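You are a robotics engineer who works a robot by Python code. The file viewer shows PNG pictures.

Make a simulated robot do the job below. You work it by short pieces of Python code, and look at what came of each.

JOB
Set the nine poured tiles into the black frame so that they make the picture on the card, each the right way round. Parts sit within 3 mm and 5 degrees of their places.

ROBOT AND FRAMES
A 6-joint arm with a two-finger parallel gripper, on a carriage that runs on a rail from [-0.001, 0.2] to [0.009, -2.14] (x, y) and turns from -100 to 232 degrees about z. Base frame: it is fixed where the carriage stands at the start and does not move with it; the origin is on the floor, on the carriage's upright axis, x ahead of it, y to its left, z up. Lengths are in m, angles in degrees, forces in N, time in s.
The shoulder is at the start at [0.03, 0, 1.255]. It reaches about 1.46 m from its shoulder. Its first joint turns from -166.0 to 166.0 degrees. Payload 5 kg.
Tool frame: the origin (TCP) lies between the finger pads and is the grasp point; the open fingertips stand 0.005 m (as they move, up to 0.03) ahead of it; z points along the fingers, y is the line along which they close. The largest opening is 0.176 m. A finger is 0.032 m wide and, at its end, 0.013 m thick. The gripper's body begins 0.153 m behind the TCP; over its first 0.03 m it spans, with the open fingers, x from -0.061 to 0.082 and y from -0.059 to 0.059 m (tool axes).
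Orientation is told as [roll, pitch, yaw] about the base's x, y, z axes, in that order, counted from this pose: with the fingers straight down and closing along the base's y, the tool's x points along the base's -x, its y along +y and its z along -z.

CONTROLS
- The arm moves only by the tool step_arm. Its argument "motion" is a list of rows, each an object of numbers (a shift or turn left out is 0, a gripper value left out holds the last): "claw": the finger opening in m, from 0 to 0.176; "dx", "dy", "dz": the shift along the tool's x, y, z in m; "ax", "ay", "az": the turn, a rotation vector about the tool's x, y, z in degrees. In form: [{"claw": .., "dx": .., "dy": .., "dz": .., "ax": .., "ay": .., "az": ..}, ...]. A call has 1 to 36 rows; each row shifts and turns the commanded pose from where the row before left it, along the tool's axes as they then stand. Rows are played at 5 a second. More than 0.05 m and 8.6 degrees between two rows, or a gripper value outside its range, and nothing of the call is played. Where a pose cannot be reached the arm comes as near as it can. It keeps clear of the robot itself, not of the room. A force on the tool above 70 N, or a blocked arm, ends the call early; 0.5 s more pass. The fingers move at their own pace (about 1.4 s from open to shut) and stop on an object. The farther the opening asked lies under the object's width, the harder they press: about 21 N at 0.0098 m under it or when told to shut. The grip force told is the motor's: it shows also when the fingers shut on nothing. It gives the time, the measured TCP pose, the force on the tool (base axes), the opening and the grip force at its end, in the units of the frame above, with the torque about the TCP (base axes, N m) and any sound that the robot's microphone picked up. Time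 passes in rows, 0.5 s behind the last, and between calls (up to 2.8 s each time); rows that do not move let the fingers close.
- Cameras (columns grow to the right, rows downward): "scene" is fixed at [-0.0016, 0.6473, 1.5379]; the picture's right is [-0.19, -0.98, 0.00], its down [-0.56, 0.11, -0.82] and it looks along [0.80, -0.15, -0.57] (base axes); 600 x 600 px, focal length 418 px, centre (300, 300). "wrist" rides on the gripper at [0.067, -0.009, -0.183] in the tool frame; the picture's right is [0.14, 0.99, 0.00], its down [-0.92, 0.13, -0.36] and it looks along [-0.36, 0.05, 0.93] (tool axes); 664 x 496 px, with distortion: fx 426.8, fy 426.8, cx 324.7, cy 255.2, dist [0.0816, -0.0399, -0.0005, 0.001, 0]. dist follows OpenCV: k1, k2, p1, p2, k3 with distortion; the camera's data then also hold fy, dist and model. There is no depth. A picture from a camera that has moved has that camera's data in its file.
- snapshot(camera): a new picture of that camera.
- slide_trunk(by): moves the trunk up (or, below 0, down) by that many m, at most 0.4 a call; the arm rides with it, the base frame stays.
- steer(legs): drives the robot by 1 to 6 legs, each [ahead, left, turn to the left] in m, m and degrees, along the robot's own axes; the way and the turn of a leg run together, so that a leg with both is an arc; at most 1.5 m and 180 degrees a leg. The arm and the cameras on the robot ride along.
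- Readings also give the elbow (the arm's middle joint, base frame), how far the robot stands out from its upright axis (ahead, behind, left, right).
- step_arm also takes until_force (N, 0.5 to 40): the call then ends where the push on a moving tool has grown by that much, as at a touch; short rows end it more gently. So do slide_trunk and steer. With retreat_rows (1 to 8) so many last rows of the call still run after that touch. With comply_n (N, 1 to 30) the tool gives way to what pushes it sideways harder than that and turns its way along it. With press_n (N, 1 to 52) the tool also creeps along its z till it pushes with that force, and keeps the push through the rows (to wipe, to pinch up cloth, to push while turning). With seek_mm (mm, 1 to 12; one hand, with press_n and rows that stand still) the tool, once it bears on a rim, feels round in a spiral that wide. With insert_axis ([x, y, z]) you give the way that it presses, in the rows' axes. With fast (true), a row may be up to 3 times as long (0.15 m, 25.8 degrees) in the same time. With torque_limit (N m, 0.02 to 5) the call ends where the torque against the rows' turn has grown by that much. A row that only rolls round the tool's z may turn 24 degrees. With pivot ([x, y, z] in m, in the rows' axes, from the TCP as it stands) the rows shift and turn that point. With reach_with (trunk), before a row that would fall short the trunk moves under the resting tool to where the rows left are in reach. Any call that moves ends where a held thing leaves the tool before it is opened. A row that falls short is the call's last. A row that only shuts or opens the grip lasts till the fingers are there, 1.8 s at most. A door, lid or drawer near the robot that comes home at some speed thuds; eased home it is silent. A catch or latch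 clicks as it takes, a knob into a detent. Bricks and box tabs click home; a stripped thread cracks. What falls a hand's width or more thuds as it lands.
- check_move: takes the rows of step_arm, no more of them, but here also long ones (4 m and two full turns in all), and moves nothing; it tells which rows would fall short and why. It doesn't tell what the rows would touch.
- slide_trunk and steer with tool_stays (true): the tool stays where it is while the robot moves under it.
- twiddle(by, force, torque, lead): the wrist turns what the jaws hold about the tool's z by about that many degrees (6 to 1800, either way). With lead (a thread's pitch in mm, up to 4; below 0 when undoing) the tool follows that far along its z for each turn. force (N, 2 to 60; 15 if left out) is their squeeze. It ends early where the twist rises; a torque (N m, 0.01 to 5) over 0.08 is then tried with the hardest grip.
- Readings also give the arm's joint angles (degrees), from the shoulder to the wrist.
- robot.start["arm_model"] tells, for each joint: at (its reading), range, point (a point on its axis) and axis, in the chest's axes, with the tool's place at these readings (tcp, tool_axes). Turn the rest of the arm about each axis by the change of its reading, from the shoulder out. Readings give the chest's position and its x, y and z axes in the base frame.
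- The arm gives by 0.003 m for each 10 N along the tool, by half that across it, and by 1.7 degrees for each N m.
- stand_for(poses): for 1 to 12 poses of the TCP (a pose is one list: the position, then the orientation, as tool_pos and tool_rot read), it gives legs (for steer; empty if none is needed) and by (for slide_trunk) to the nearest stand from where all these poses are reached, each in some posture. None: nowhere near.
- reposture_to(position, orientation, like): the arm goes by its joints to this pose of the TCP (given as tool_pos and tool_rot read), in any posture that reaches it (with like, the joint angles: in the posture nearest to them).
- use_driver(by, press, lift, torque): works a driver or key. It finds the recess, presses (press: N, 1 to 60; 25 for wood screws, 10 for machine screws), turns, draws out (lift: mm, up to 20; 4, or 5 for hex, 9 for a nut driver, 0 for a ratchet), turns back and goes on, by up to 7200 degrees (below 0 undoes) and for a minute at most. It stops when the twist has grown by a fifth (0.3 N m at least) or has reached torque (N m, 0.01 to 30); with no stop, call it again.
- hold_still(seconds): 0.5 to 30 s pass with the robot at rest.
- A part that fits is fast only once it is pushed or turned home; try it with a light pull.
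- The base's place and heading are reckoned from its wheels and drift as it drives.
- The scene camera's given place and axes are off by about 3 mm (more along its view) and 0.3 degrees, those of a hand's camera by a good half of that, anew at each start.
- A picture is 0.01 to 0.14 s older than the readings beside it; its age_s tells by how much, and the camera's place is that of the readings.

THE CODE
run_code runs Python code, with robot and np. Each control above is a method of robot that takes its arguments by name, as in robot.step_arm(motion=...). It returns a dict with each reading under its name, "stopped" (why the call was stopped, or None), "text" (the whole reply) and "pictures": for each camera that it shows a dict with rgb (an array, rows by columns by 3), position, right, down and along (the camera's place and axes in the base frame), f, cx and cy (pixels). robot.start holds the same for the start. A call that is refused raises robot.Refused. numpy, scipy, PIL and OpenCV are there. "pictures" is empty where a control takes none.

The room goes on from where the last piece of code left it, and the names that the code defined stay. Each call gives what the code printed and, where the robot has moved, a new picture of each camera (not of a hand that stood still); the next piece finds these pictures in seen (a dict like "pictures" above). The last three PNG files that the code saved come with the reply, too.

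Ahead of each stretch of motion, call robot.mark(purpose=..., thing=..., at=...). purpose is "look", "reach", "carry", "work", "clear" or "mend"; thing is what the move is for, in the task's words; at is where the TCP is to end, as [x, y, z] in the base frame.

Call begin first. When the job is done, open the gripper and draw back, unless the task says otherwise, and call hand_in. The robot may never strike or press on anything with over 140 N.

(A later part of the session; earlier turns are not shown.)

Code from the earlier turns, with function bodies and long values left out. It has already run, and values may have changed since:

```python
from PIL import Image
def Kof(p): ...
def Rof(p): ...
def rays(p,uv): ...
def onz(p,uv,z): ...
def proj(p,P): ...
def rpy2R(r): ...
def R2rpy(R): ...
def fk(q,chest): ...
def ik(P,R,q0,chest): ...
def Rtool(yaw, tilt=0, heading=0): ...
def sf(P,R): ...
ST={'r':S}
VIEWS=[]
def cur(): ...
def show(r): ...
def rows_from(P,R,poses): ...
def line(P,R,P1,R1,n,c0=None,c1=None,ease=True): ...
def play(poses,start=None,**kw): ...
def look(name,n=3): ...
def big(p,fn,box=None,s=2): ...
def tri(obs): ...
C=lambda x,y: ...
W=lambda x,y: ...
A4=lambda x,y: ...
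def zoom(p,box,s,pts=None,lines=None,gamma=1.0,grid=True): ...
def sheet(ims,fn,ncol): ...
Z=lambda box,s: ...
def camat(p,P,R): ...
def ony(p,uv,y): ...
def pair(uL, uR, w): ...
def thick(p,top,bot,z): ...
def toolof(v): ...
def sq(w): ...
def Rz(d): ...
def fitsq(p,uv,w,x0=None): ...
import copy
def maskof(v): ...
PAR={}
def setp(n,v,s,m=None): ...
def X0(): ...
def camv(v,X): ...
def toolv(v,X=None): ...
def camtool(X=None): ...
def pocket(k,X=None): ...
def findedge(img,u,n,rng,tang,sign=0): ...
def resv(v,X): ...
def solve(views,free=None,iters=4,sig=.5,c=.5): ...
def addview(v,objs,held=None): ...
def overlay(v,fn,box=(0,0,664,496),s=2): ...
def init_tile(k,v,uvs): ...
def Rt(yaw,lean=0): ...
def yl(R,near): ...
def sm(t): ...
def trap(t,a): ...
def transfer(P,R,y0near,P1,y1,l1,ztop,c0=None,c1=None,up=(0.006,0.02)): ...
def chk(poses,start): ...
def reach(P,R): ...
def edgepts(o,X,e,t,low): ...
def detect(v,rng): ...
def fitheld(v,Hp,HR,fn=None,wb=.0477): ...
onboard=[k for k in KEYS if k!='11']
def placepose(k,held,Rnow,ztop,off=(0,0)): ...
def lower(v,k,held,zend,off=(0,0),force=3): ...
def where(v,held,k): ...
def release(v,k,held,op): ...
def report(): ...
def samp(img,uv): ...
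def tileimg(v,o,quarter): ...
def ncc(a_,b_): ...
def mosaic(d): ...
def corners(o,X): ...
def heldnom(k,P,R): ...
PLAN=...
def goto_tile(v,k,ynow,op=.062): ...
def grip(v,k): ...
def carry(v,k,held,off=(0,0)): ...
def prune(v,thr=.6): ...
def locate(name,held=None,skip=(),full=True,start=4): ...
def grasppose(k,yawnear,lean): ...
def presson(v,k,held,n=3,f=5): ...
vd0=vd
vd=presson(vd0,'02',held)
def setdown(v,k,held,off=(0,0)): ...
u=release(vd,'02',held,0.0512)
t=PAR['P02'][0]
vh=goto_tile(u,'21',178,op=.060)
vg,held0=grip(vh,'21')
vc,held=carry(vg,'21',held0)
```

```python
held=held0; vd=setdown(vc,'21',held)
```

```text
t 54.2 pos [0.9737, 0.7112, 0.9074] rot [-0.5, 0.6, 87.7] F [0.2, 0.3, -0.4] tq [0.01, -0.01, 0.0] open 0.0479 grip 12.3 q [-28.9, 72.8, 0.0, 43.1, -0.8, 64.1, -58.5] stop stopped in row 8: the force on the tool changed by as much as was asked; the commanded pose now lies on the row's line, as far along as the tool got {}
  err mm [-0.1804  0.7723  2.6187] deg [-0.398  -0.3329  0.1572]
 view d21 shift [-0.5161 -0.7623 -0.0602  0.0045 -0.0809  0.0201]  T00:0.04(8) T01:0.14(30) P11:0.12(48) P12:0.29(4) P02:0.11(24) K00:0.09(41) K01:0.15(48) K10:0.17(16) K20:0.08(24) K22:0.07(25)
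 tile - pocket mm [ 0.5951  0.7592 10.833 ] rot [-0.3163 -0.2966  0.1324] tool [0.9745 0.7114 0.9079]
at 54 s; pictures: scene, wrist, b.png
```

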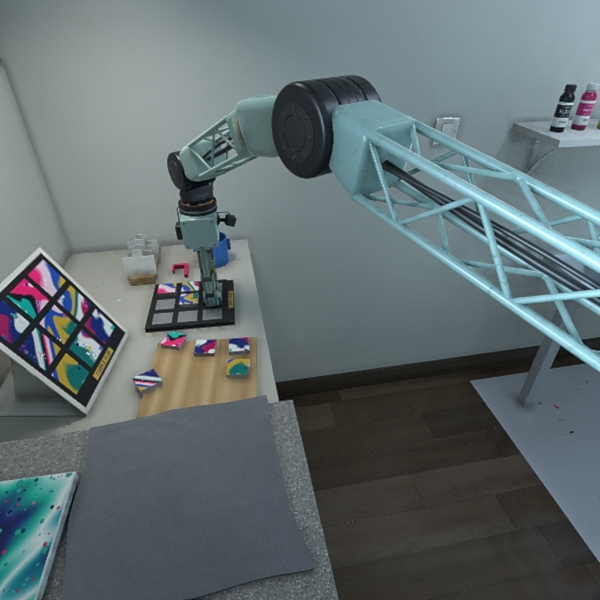

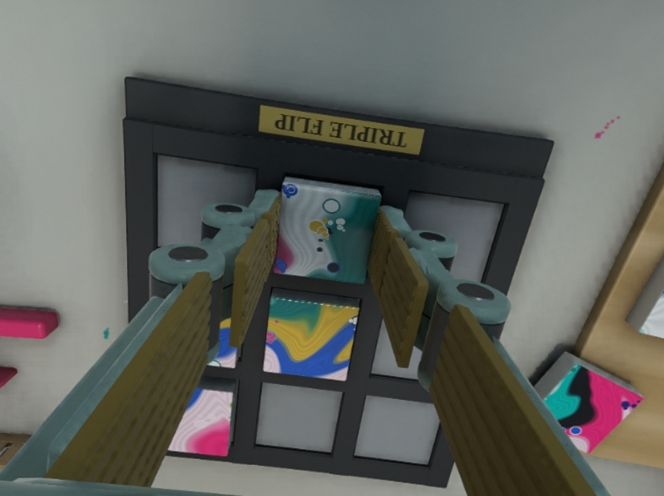

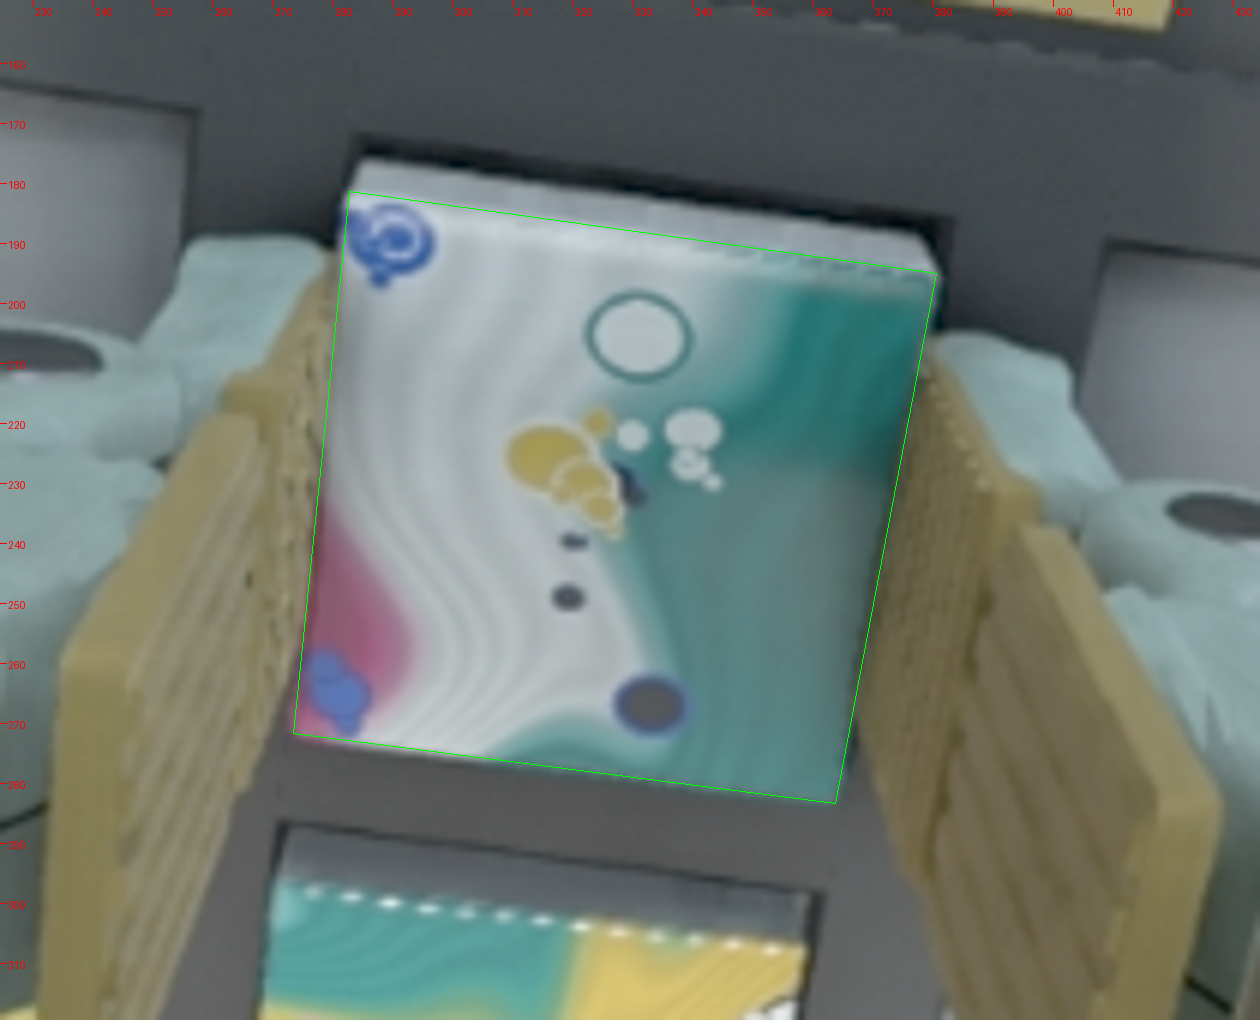

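```python
u=release(vd,'21',held,0.058); zoom(u,(225,130,435,370),5,gamma=.6).save('c.png')
t=PAR['P21'][0]; assert np.abs(t[:2]-pocket('21')[:2]).max()<.0016 and ST['r']['finger_force']<1
vh=goto_tile(u,'22',88); overlay(vh,'a.png')
print(toolv(vh)[0]-grasppose('22',*PLAN['22'][:2])[0])
```

```text
t 55.7 pos [0.9747, 0.7111, 0.9425] rot [-0.3, 0.3, 87.8] F [0.1, 0.0, -0.1] tq [-0.01, 0.11, -0.02] open 0.0583 grip 0.0 q [-28.8, 71.0, 0.0, 43.0, -0.5, 66.0, -58.7] stop None {}
  err mm [ 0.2335 -0.2845 -0.3599] deg [0.2369 0.1395 0.1083]
 view u21 shift [-0.8147 -0.4352  1.5394  0.0731 -0.1413 -0.0206]  T00:0.15(26) T01:0.14(20) P11:0.12(48) P02:0.13(21) P21:0.28(41) K00:0.07(36) K01:0.18(48) K10:0.05(11) K20:0.13(22) K22:0.22(23)
  P11 off mm [ 0.6094 -0.6037] yaw 0.21
  P12 off mm [ 0.0851 -0.3204] yaw -0.38
  P02 off mm [0.3076 0.3784] yaw 0.01
  P21 off mm [0.8754 0.0148] yaw 0.09
  proud 9.675455724061033 frame [ 0.9763  0.7749 -2.1913  0.0639  0.0513  0.8761  0.0024  0.0492] zb [0.8824] mount [ 0.001  -0.0004  0.0005 -0.0117 -0.2939 -0.2791]
13 every row is in reach
t 58.7 pos [0.7675, 0.6523, 0.9299] rot [0.0, -8.2, 178.0] F [0.8, -0.2, -0.6] tq [-0.02, 0.05, -0.05] open 0.0626 grip 0.1 q [-30.1, 55.8, 0.0, 82.8, 5.8, 48.4, -152.0] stop None {}
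  err mm [ 0.448   0.5577 -0.3482] deg [0.0071 0.1999 0.0462]
 view h22 shift [ 0.2926 -0.2378 -0.3288 -0.0123 -0.0815  0.0373]  T00:0.15(35) T01:0.10(27) T10:0.18(17) T20:0.14(46) T22:0.15(40)
[-0.0006  0.0003  0.0251]
at 59 s; pictures: scene, wrist, c.png, a.png
```

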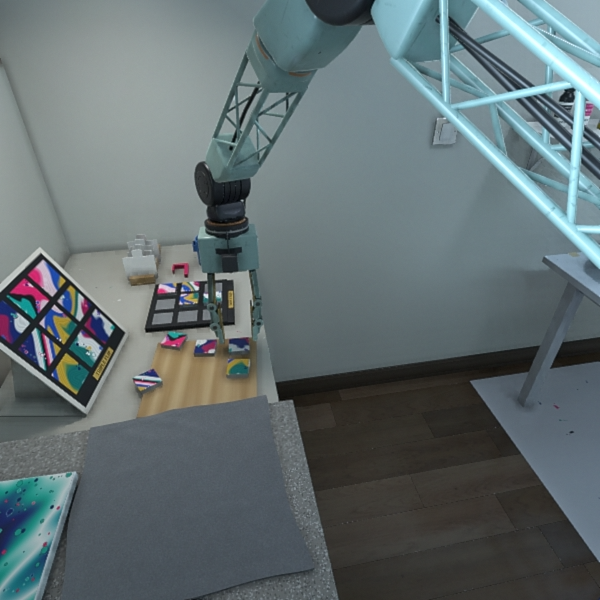

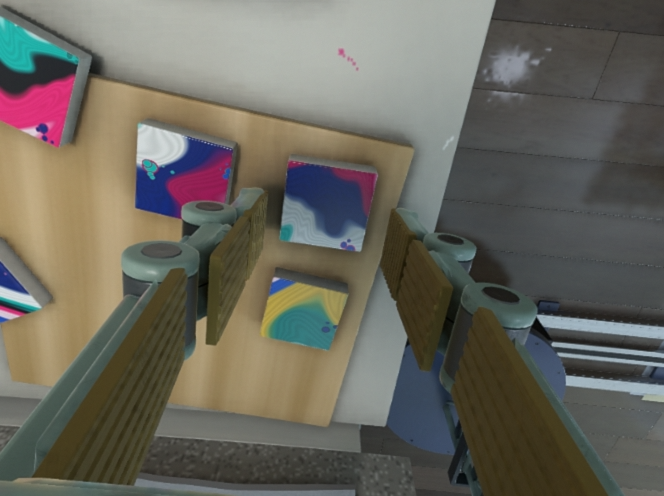

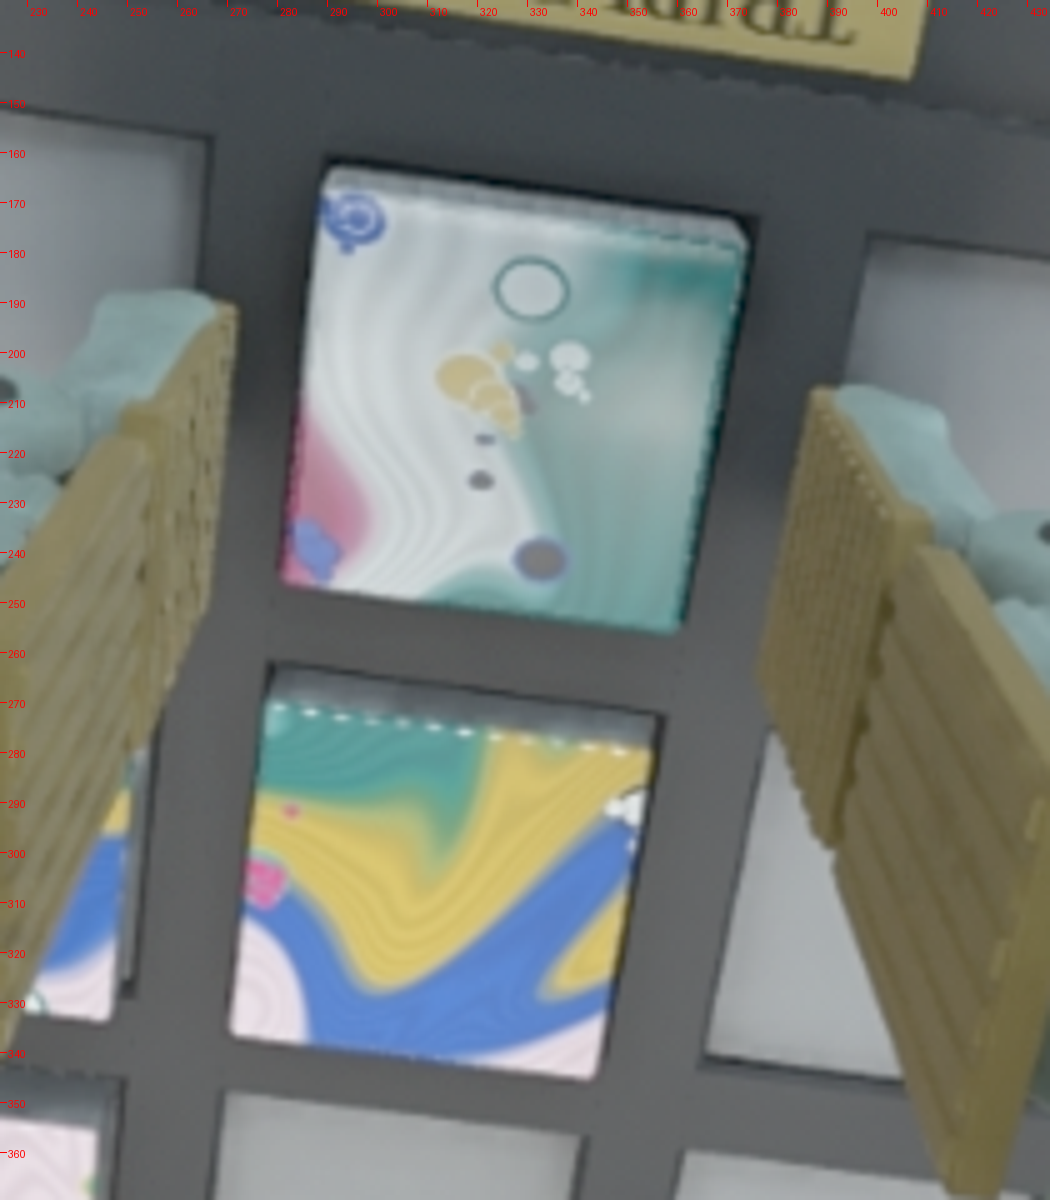

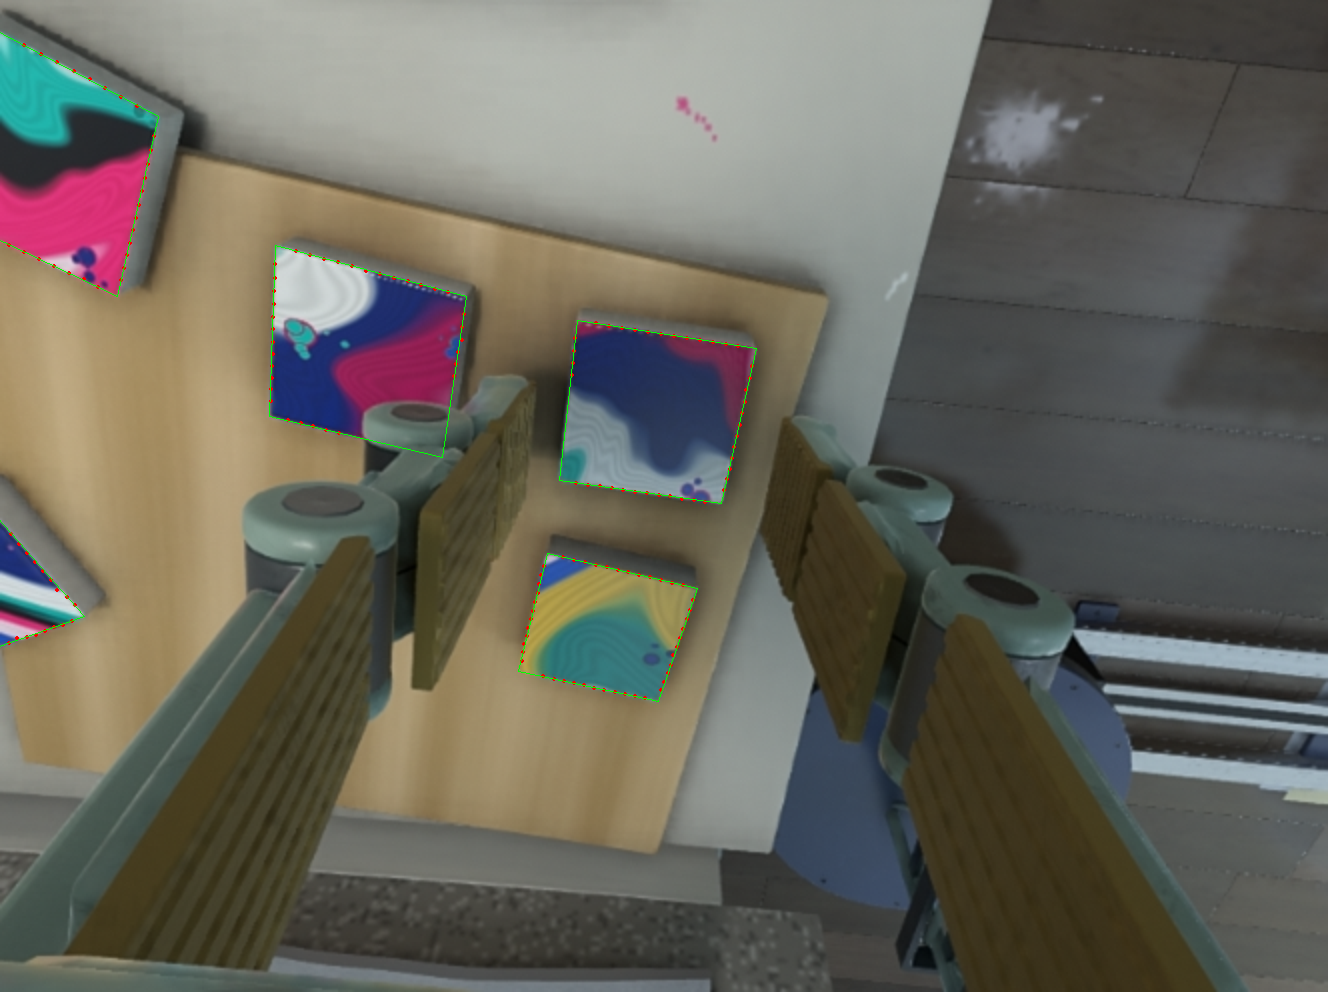

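```python
vg,held0=grip(vh,'22'); Image.open('b.png').save('c.png')
assert 0.046<ST['r']['opening']<0.0495
vc,held=carry(vg,'22',held0,off=(0,-.0003)); where(vc,held0,'22')
```

```text
t 60.3 pos [0.7658, 0.6512, 0.905] rot [0.1, -7.7, 177.9] F [-0.3, 0.1, 0.2] tq [0.04, -0.02, -0.03] open 0.0477 grip 14.7 q [-30.2, 57.3, 0.0, 83.1, 5.7, 46.4, -151.8] stop None {}
  err mm [-1.152  -0.5187 -0.2633] deg [-0.1099 -0.2962 -0.0243]
 view g22 shift [-1.0077 -0.1777  0.258   0.0562  0.0506  0.0088]  T00:0.09(36) T01:0.09(18) T10:0.16(3) T20:0.15(47)
 tool-target mm [-0.4307  0.1385 -0.0054]
 held: change [ 0.1509 -0.5426  0.1026] [-0.0281  0.4406  0.2531] n 78 med 0.12
 held [ 2.642   0.2992 22.9004]
25 every row is in reach
t 65.8 pos [1.0373, 0.7045, 0.9276] rot [0.2, -7.0, -2.3] F [-0.2, 0.0, 0.2] tq [0.0, 0.0, -0.01] open 0.0477 grip 14.0 q [-27.8, 74.8, 0.0, 35.9, -3.8, 63.1, 31.7] stop None {}
  err mm [-0.0792 -3.4631 -1.3312] deg [ 0.2133  0.3878 -0.2342]
 view c22 shift [ 0.3212 -0.4726  1.5426  0.047   0.001   0.0588]  P11:0.26(48) P12:0.14(30) P02:0.08(48) P21:0.20(43) K00:0.31(9) K01:0.39(41) K10:0.60(8)
 dropped ['K10']
 held: change [0.1424 0.0596 0.0265] [ 0.012  -0.9849  0.2205] n 67 med 0.13
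 tile - pocket mm [ 1.5586 -2.9915 29.3014] rot [  -0.1609   -1.2641 -179.9379] tool [1.0391 0.7054 0.928 ]
 tile - pocket mm [ 1.7032 -2.9376 29.2744] rot [ -0.1699  -0.2799 179.8387] tool [1.0391 0.7054 0.928 ]
at 66 s; pictures: scene, wrist, c.png, b.png, a.png
```

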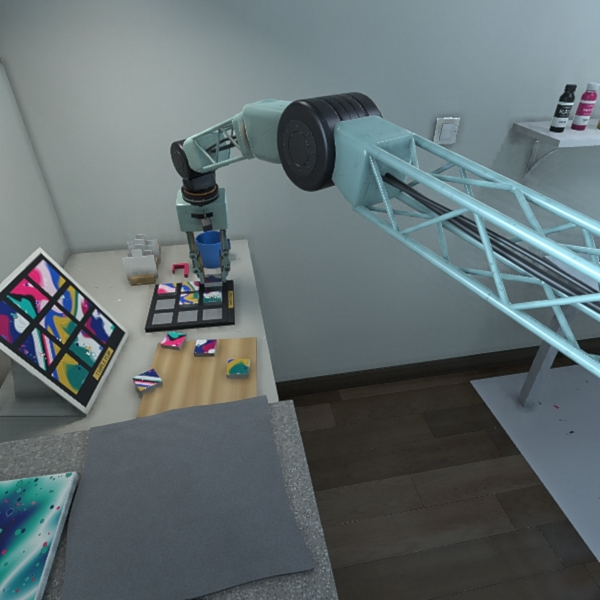

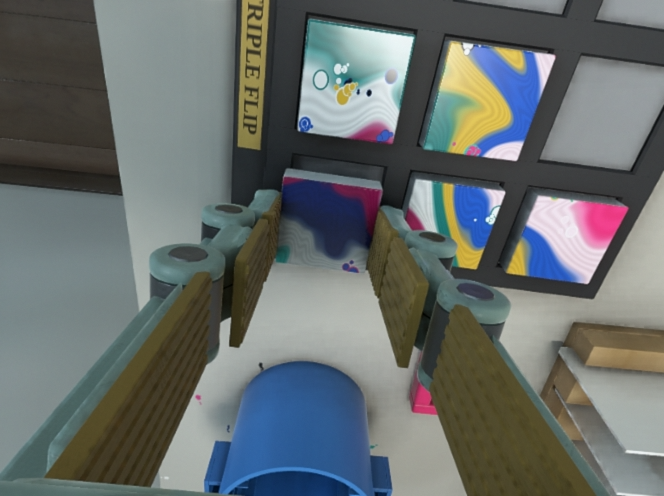

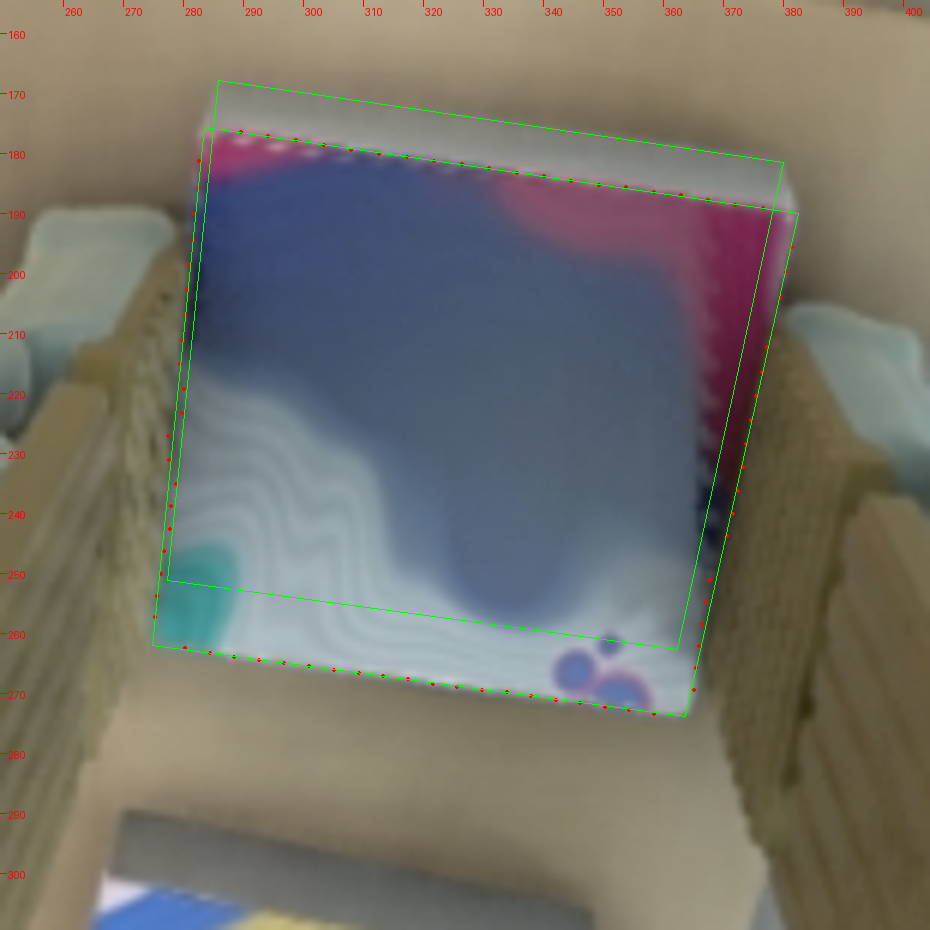

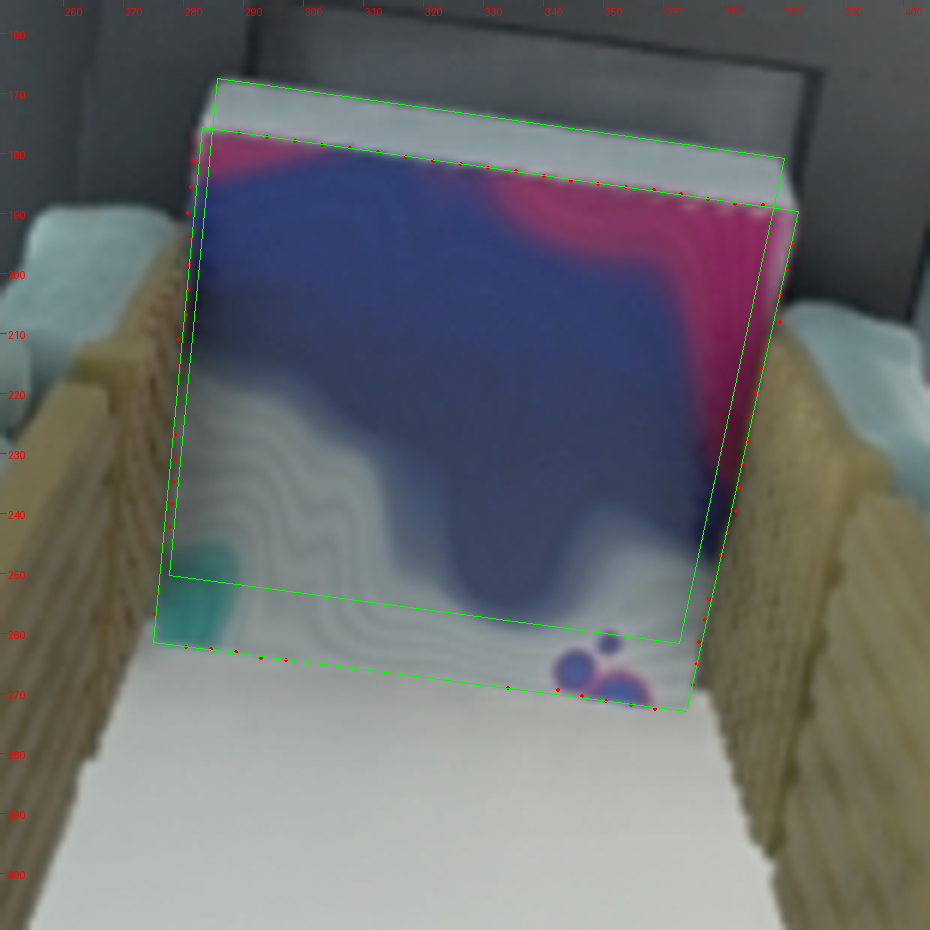

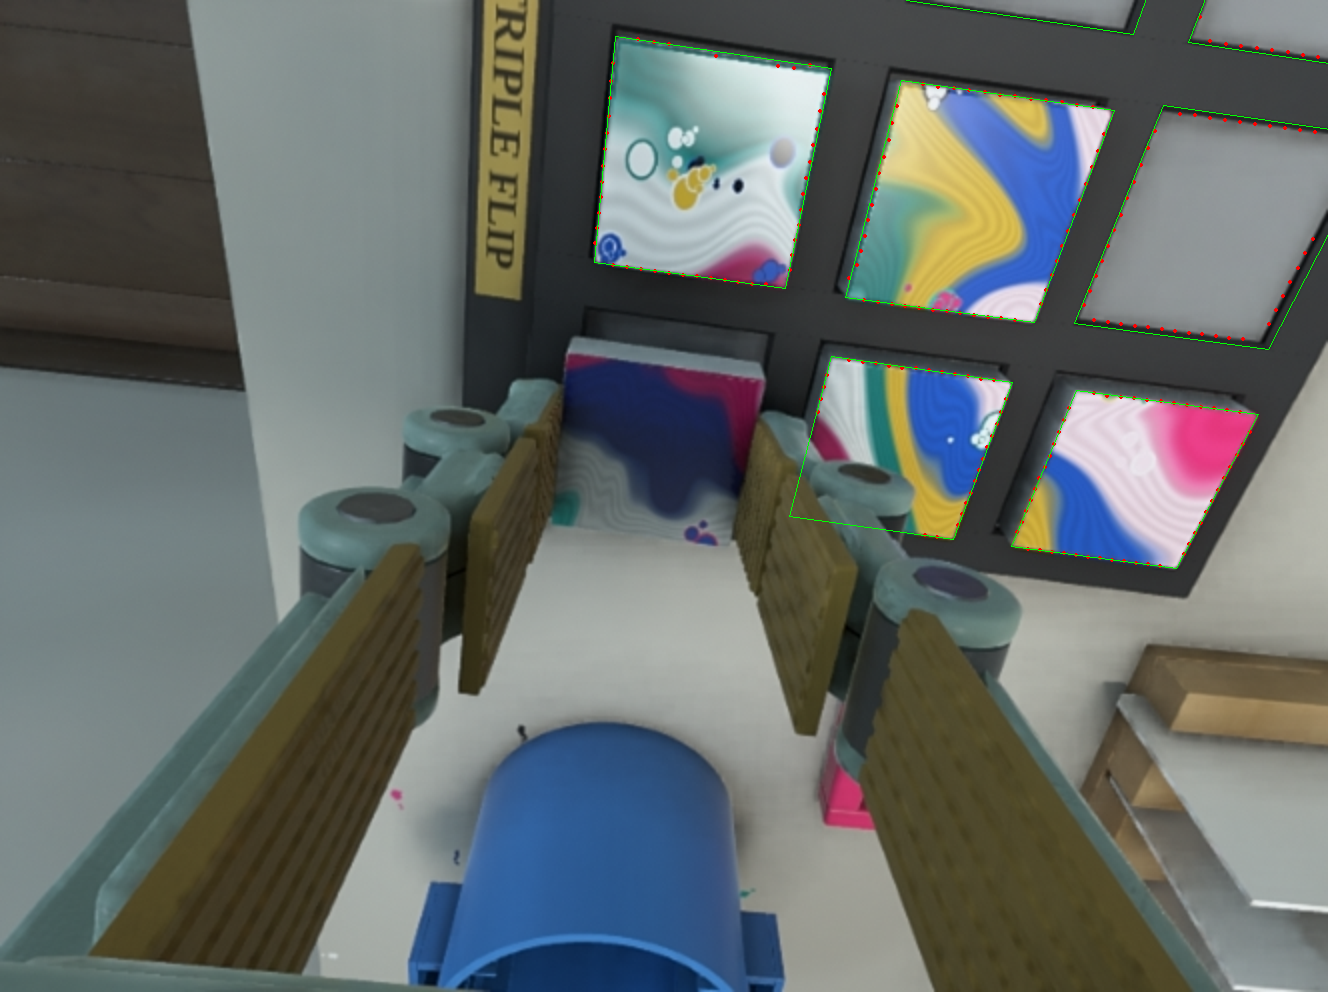

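```python
q=onz(camv(vc,X0()),[(291.5,152.5),(387.0,165.8)],PAR['frame'][0][5]); dq=(q-corners('K22',X0())[:2])*1000; print(dq)
assert np.abs(dq.mean(0)).max()<.6
held=held0; vd=setdown(vc,'22',held,off=(0,-.0003))
```

```text
[[ 0.3578 -0.0543  0.    ]
 [ 0.1225  0.1186  0.    ]]
t 68.0 pos [1.0364, 0.7079, 0.9089] rot [0.0, -7.6, -2.3] F [-0.3, 0.2, 0.5] tq [-0.01, 0.0, 0.03] open 0.0477 grip 14.7 q [-28.1, 75.5, 0.0, 36.8, -4.4, 61.2, 32.3] stop stopped in row 8: the force on the tool changed by as much as was asked; the commanded pose now lies on the row's line, as far along as the tool got {}
  err mm [-0.9253 -0.1699  2.2015] deg [-0.1313 -0.1996 -0.264 ]
 view d22 shift [ 0.6062  0.1001  0.053   0.0258 -0.0023  0.0259]  P11:0.27(48) P12:0.11(25) P02:0.08(48) P21:0.17(45) K00:0.16(6) K01:0.38(33) K10:0.46(12)
 tile - pocket mm [-0.4144 -0.3399  9.499 ] rot [  0.0565   0.1766 179.8711] tool [1.0368 0.7081 0.908 ]
at 68 s; pictures: scene, wrist, b.png
```

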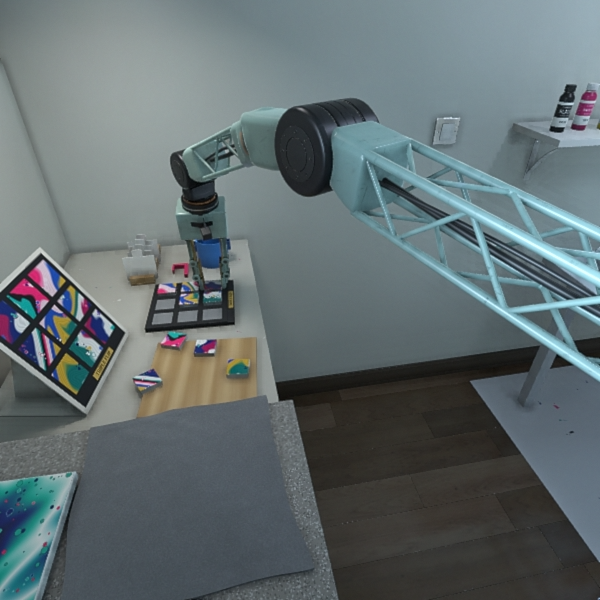

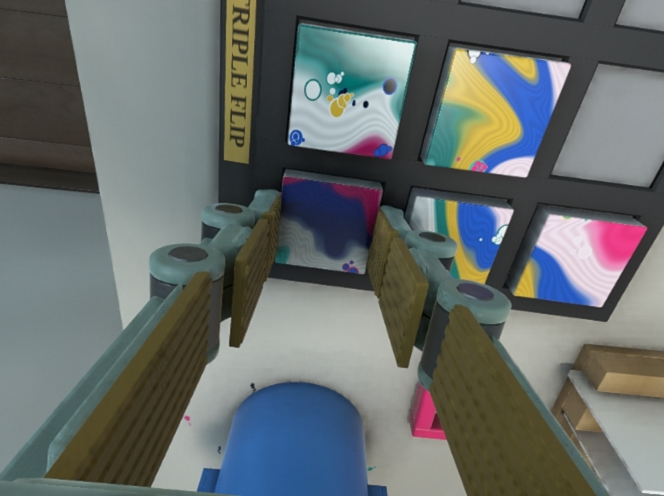

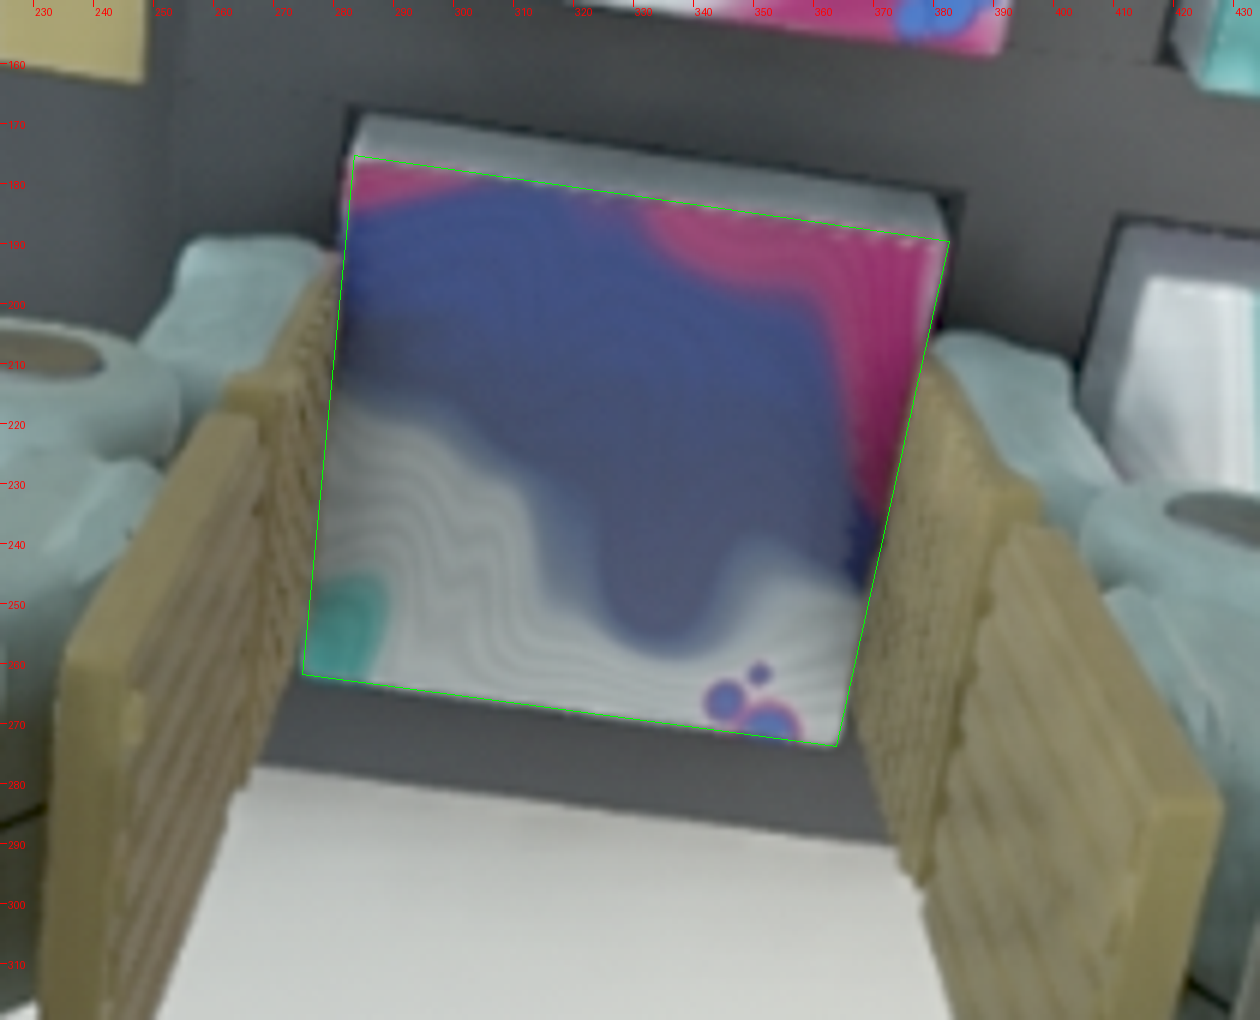

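```python
u=release(vd,'22',held,0.0512); overlay(u,'c.png',(200,0,664,330),2)
t=PAR['P22'][0]; assert np.abs(t[:2]-pocket('22')[:2]).max()<.0016 and ST['r']['finger_force']<1
vh=goto_tile(u,'10',-2); overlay(vh,'a.png')
print(toolv(vh)[0]-grasppose('10',*PLAN['10'][:2])[0])
```

```text
t 69.3 pos [1.0376, 0.7093, 0.9417] rot [0.1, -7.6, -2.3] F [1.0, 0.0, -0.5] tq [-0.03, 0.07, -0.01] open 0.0512 grip 0.0 q [-28.1, 73.7, 0.0, 36.7, -4.3, 63.1, 32.1] stop None {}
  err mm [ 0.8166  1.2378 -1.3189] deg [ 0.0313 -0.0292 -0.1201]
 view u22 shift [ 0.7553  0.2532  0.7952  0.0823 -0.0246  0.0855]  P11:0.25(48) P12:0.97(25) P02:0.13(48) P21:0.22(47) P22:0.19(41) K00:0.12(13) K01:0.24(48) K10:0.21(12)
 dropped ['P12']
  P11 off mm [ 0.5517 -0.6071] yaw 0.21
  P12 off mm [ 0.1143 -0.3821] yaw -0.4
  P02 off mm [0.295  0.3464] yaw -0.17
  P21 off mm [ 0.5955 -0.2087] yaw 0.66
  P22 off mm [-0.5919 -0.3697] yaw 0.22
  proud 9.79275655467049 frame [ 0.9761  0.775  -2.1878  0.0639  0.051   0.8752  0.0022  0.0493] zb [0.8818] mount [ 0.0006 -0.0005  0.001  -0.0174 -0.2847 -0.2909]
13 every row is in reach
t 72.4 pos [0.6858, 0.8553, 0.9281] rot [0.1, 0.0, 27.8] F [0.2, -0.6, 0.3] tq [-0.03, -0.03, 0.01] open 0.0624 grip 0.0 q [-45.2, 57.3, 0.0, 78.6, -0.1, 44.0, 17.5] stop None {}
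  err mm [-0.7838  0.5144 -1.2056] deg [0.0885 0.0466 0.0681]
 view h10 shift [-1.0181 -0.0424  0.1142 -0.006  -0.0363  0.0408]  T00:0.07(39) T10:0.17(38) T20:0.18(6) K10:0.18(11)
[-0.0012 -0.0006  0.0241]
at 72 s; pictures: scene, wrist, c.png, a.png
```

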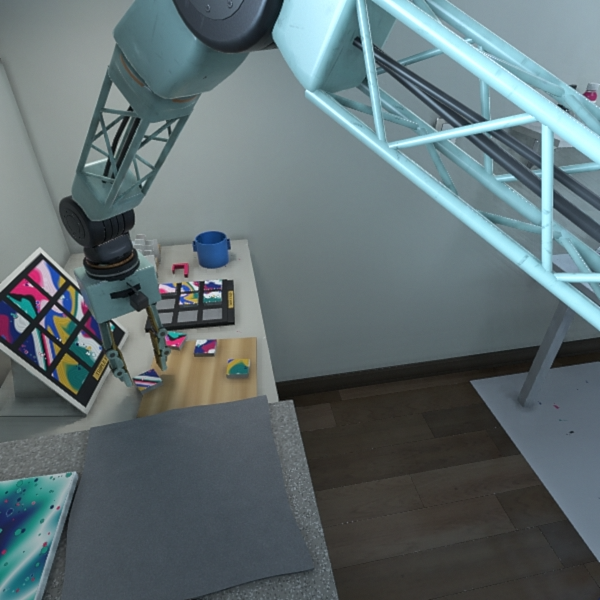

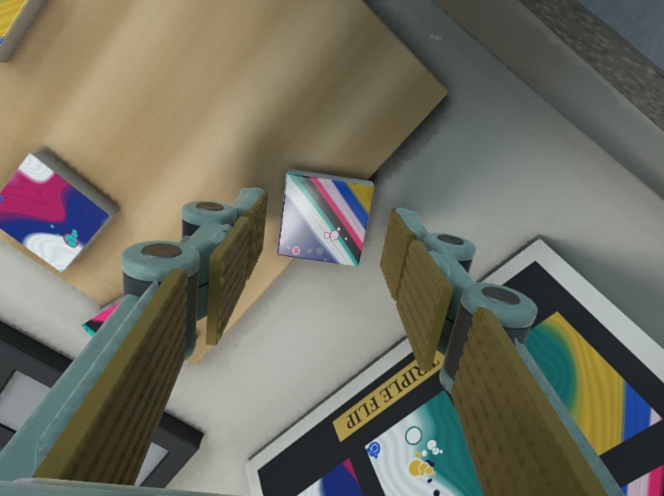

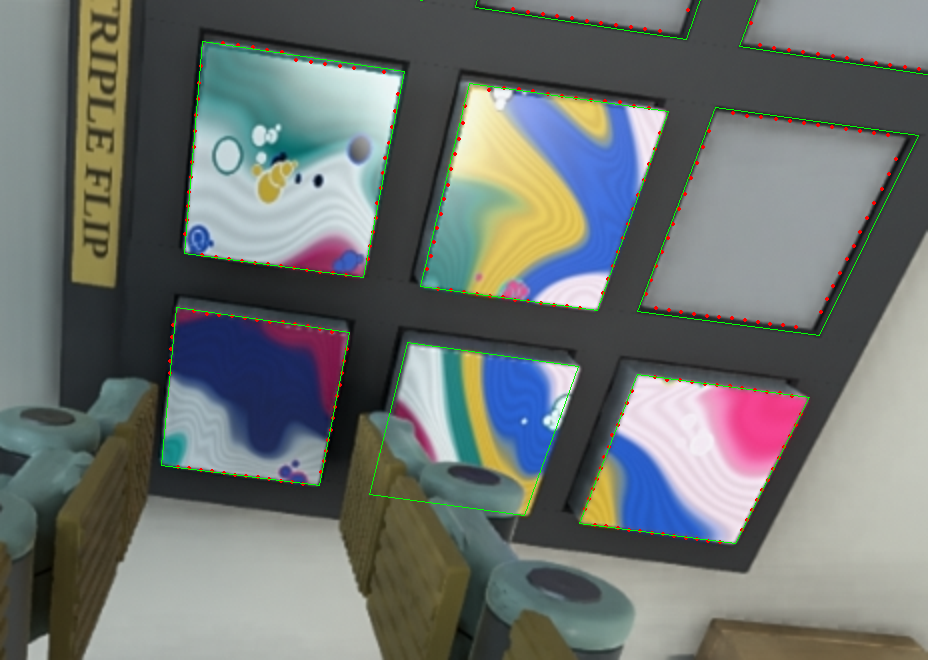

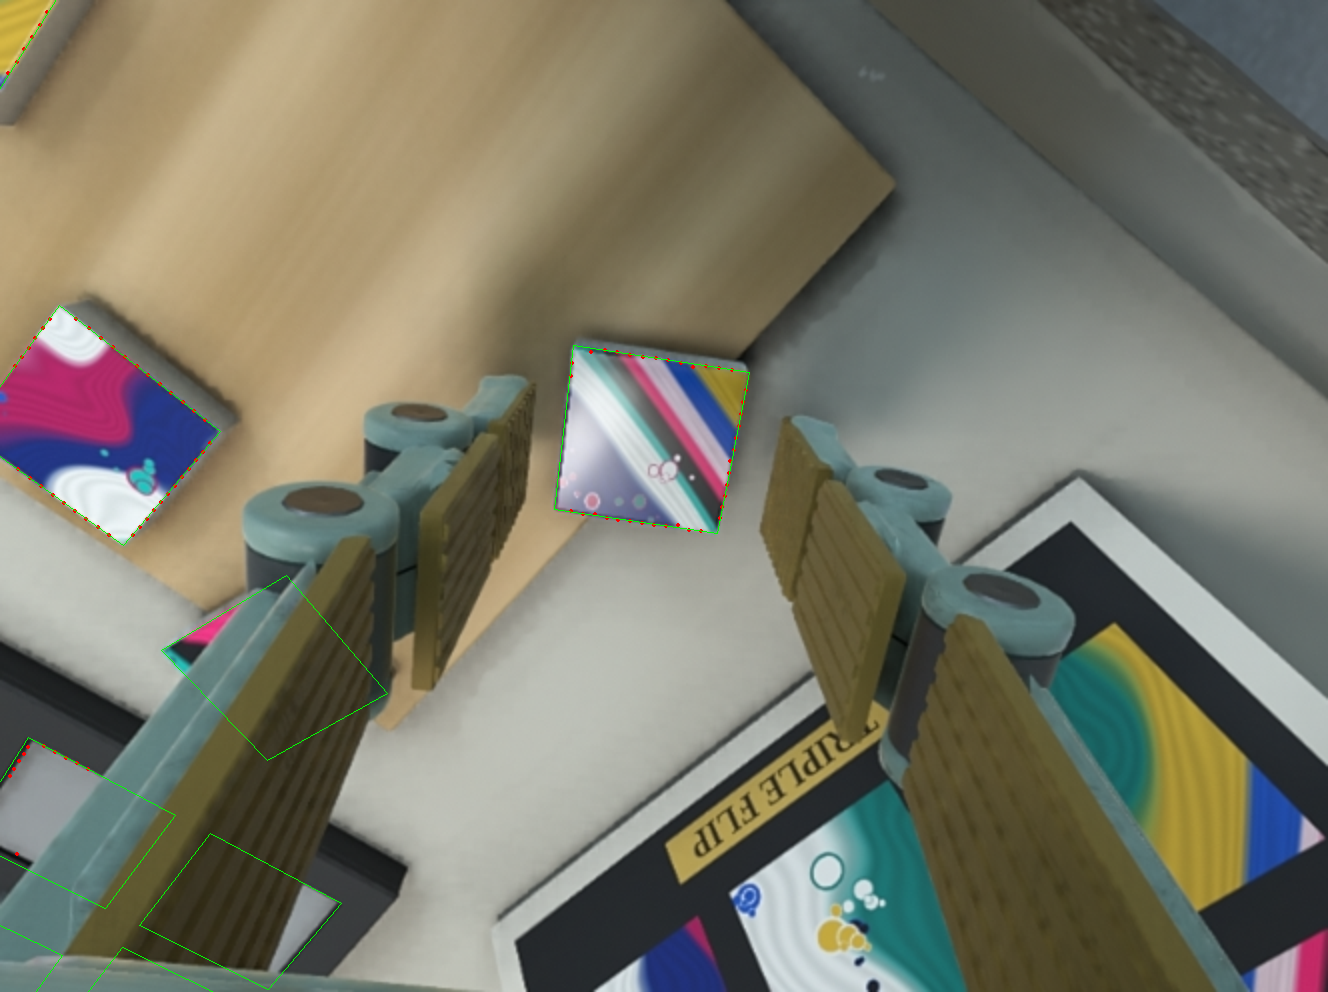

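```python
def moved(k,since):
    o='P'+k; old=o+'o'+since['name']; PAR[old]=copy.deepcopy(PAR[o]); i0=[i for i,x in enumerate(VIEWS) if x is since][0]
    for x in VIEWS[:i0]:
        x['objs']=[old if q==o else q for q in x['objs']]; x['obs']=[((old,)+q[1:]) if q[0]==o else q for q in x['obs']]
    for rng in (3,2,1.5):
        for x in VIEWS[i0:]: detect(x,rng)
        solve(VIEWS[i0:],free=[o],c=rng/4)
    solve(VIEWS,c=.4); report()
moved('12',u)
def grip(v,k,bias=(0,0,0)):
    y0,l,y1=PLAN[k]; P,R,y=grasppose(k,y0,l); P=P+bias; st=toolv(v)
    r=play(line(*st,P,R,4)+[(P,R,0.040)],start=st); assert r['stopped'] is None
    onboard.remove(k)
    g=locate('g'+k,heldnom(k,P,R)); hn=heldnom(k,*toolv(g)); print(' tool-target mm',(toolv(g)[0]-P)*1000)
    hn[0][1]=PAR['mount'][0][1]+.0006
    hd=fitheld(g,*hn,'b.png'); print(' held',hd[0]*1000); return g,hd
vg,held0=grip(vh,'10',bias=np.array([.00046,-.00089,0])); Image.open('b.png').save('c.png')
assert 0.046<ST['r']['opening']<0.0490
vc,held=carry(vg,'10',held0); where(vc,held0,'10')
```

```text
P11 off mm [ 0.5506 -0.6073] yaw 0.21
  P12 off mm [0.1643 0.617 ] yaw 0.12
  P02 off mm [0.2971 0.3484] yaw -0.16
  P21 off mm [ 0.5915 -0.2081] yaw 0.66
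  P22 off mm [-0.5919 -0.3668] yaw 0.22
  proud 9.826038942009951 frame [ 0.9762  0.7749 -2.2042  0.0639  0.051   0.8751  0.0022  0.0493] zb [0.8817] mount [ 0.0007 -0.0005  0.0011 -0.0187 -0.2896 -0.2764]
t 74.0 pos [0.6868, 0.8547, 0.9043] rot [0.1, 0.1, 27.7] F [-0.2, 0.3, 0.2] tq [0.01, 0.01, -0.02] open 0.0482 grip 15.2 q [-45.0, 58.9, 0.0, 78.3, 0.2, 42.9, 17.2] stop None {}
  err mm [-0.3831  0.8098 -0.0484] deg [0.0421 0.135  0.0033]
 view g10 shift [-0.0126  0.8577  0.038   0.0584 -0.0133  0.035 ]  T00:0.08(29) T01:0.11(16) K10:0.05(6)
 tool-target mm [ 0.6568 -0.4747  0.7181]
 held: change [ 0.3708  0.7618 -0.3157] [-0.0604  0.1223  0.639 ] n 78 med 0.22
 held [ 0.0002  0.8859 23.5756]
22 every row is in reach
t 78.9 pos [0.9119, 0.7795, 0.9301] rot [0.2, 0.3, 177.2] F [-0.5, 0.6, 0.3] tq [0.01, -0.01, 0.03] open 0.0482 grip 14.6 q [-33.6, 69.1, 0.0, 49.2, -0.5, 61.6, -143.3] stop None {}
  err mm [-0.4203  1.1663  1.3479] deg [-0.215  -0.3218 -0.3403]
 view c10 shift [-0.0325  0.9099 -1.0001  0.0555  0.0366 -0.0554]  T00:0.09(46) T01:0.19(41) P11:0.13(48) P12:0.12(4) P21:0.27(48) P22:0.08(15) K00:0.10(29) K01:0.16(48) K20:0.07(27)
 held: change [-0.0509 -0.5721  0.2634] [-0.0118 -0.5228  0.0274] n 69 med 0.18
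 tile - pocket mm [-0.2062  1.1394 30.7429] rot [  0.0673  -0.1576 179.7072] tool [0.9119 0.7789 0.9292]
 tile - pocket mm [-0.2805  0.5697 30.4799] rot [  0.079    0.3652 179.6805] tool [0.9119 0.7789 0.9292]
at 79 s; pictures: scene, wrist, c.png, b.png, a.png
```

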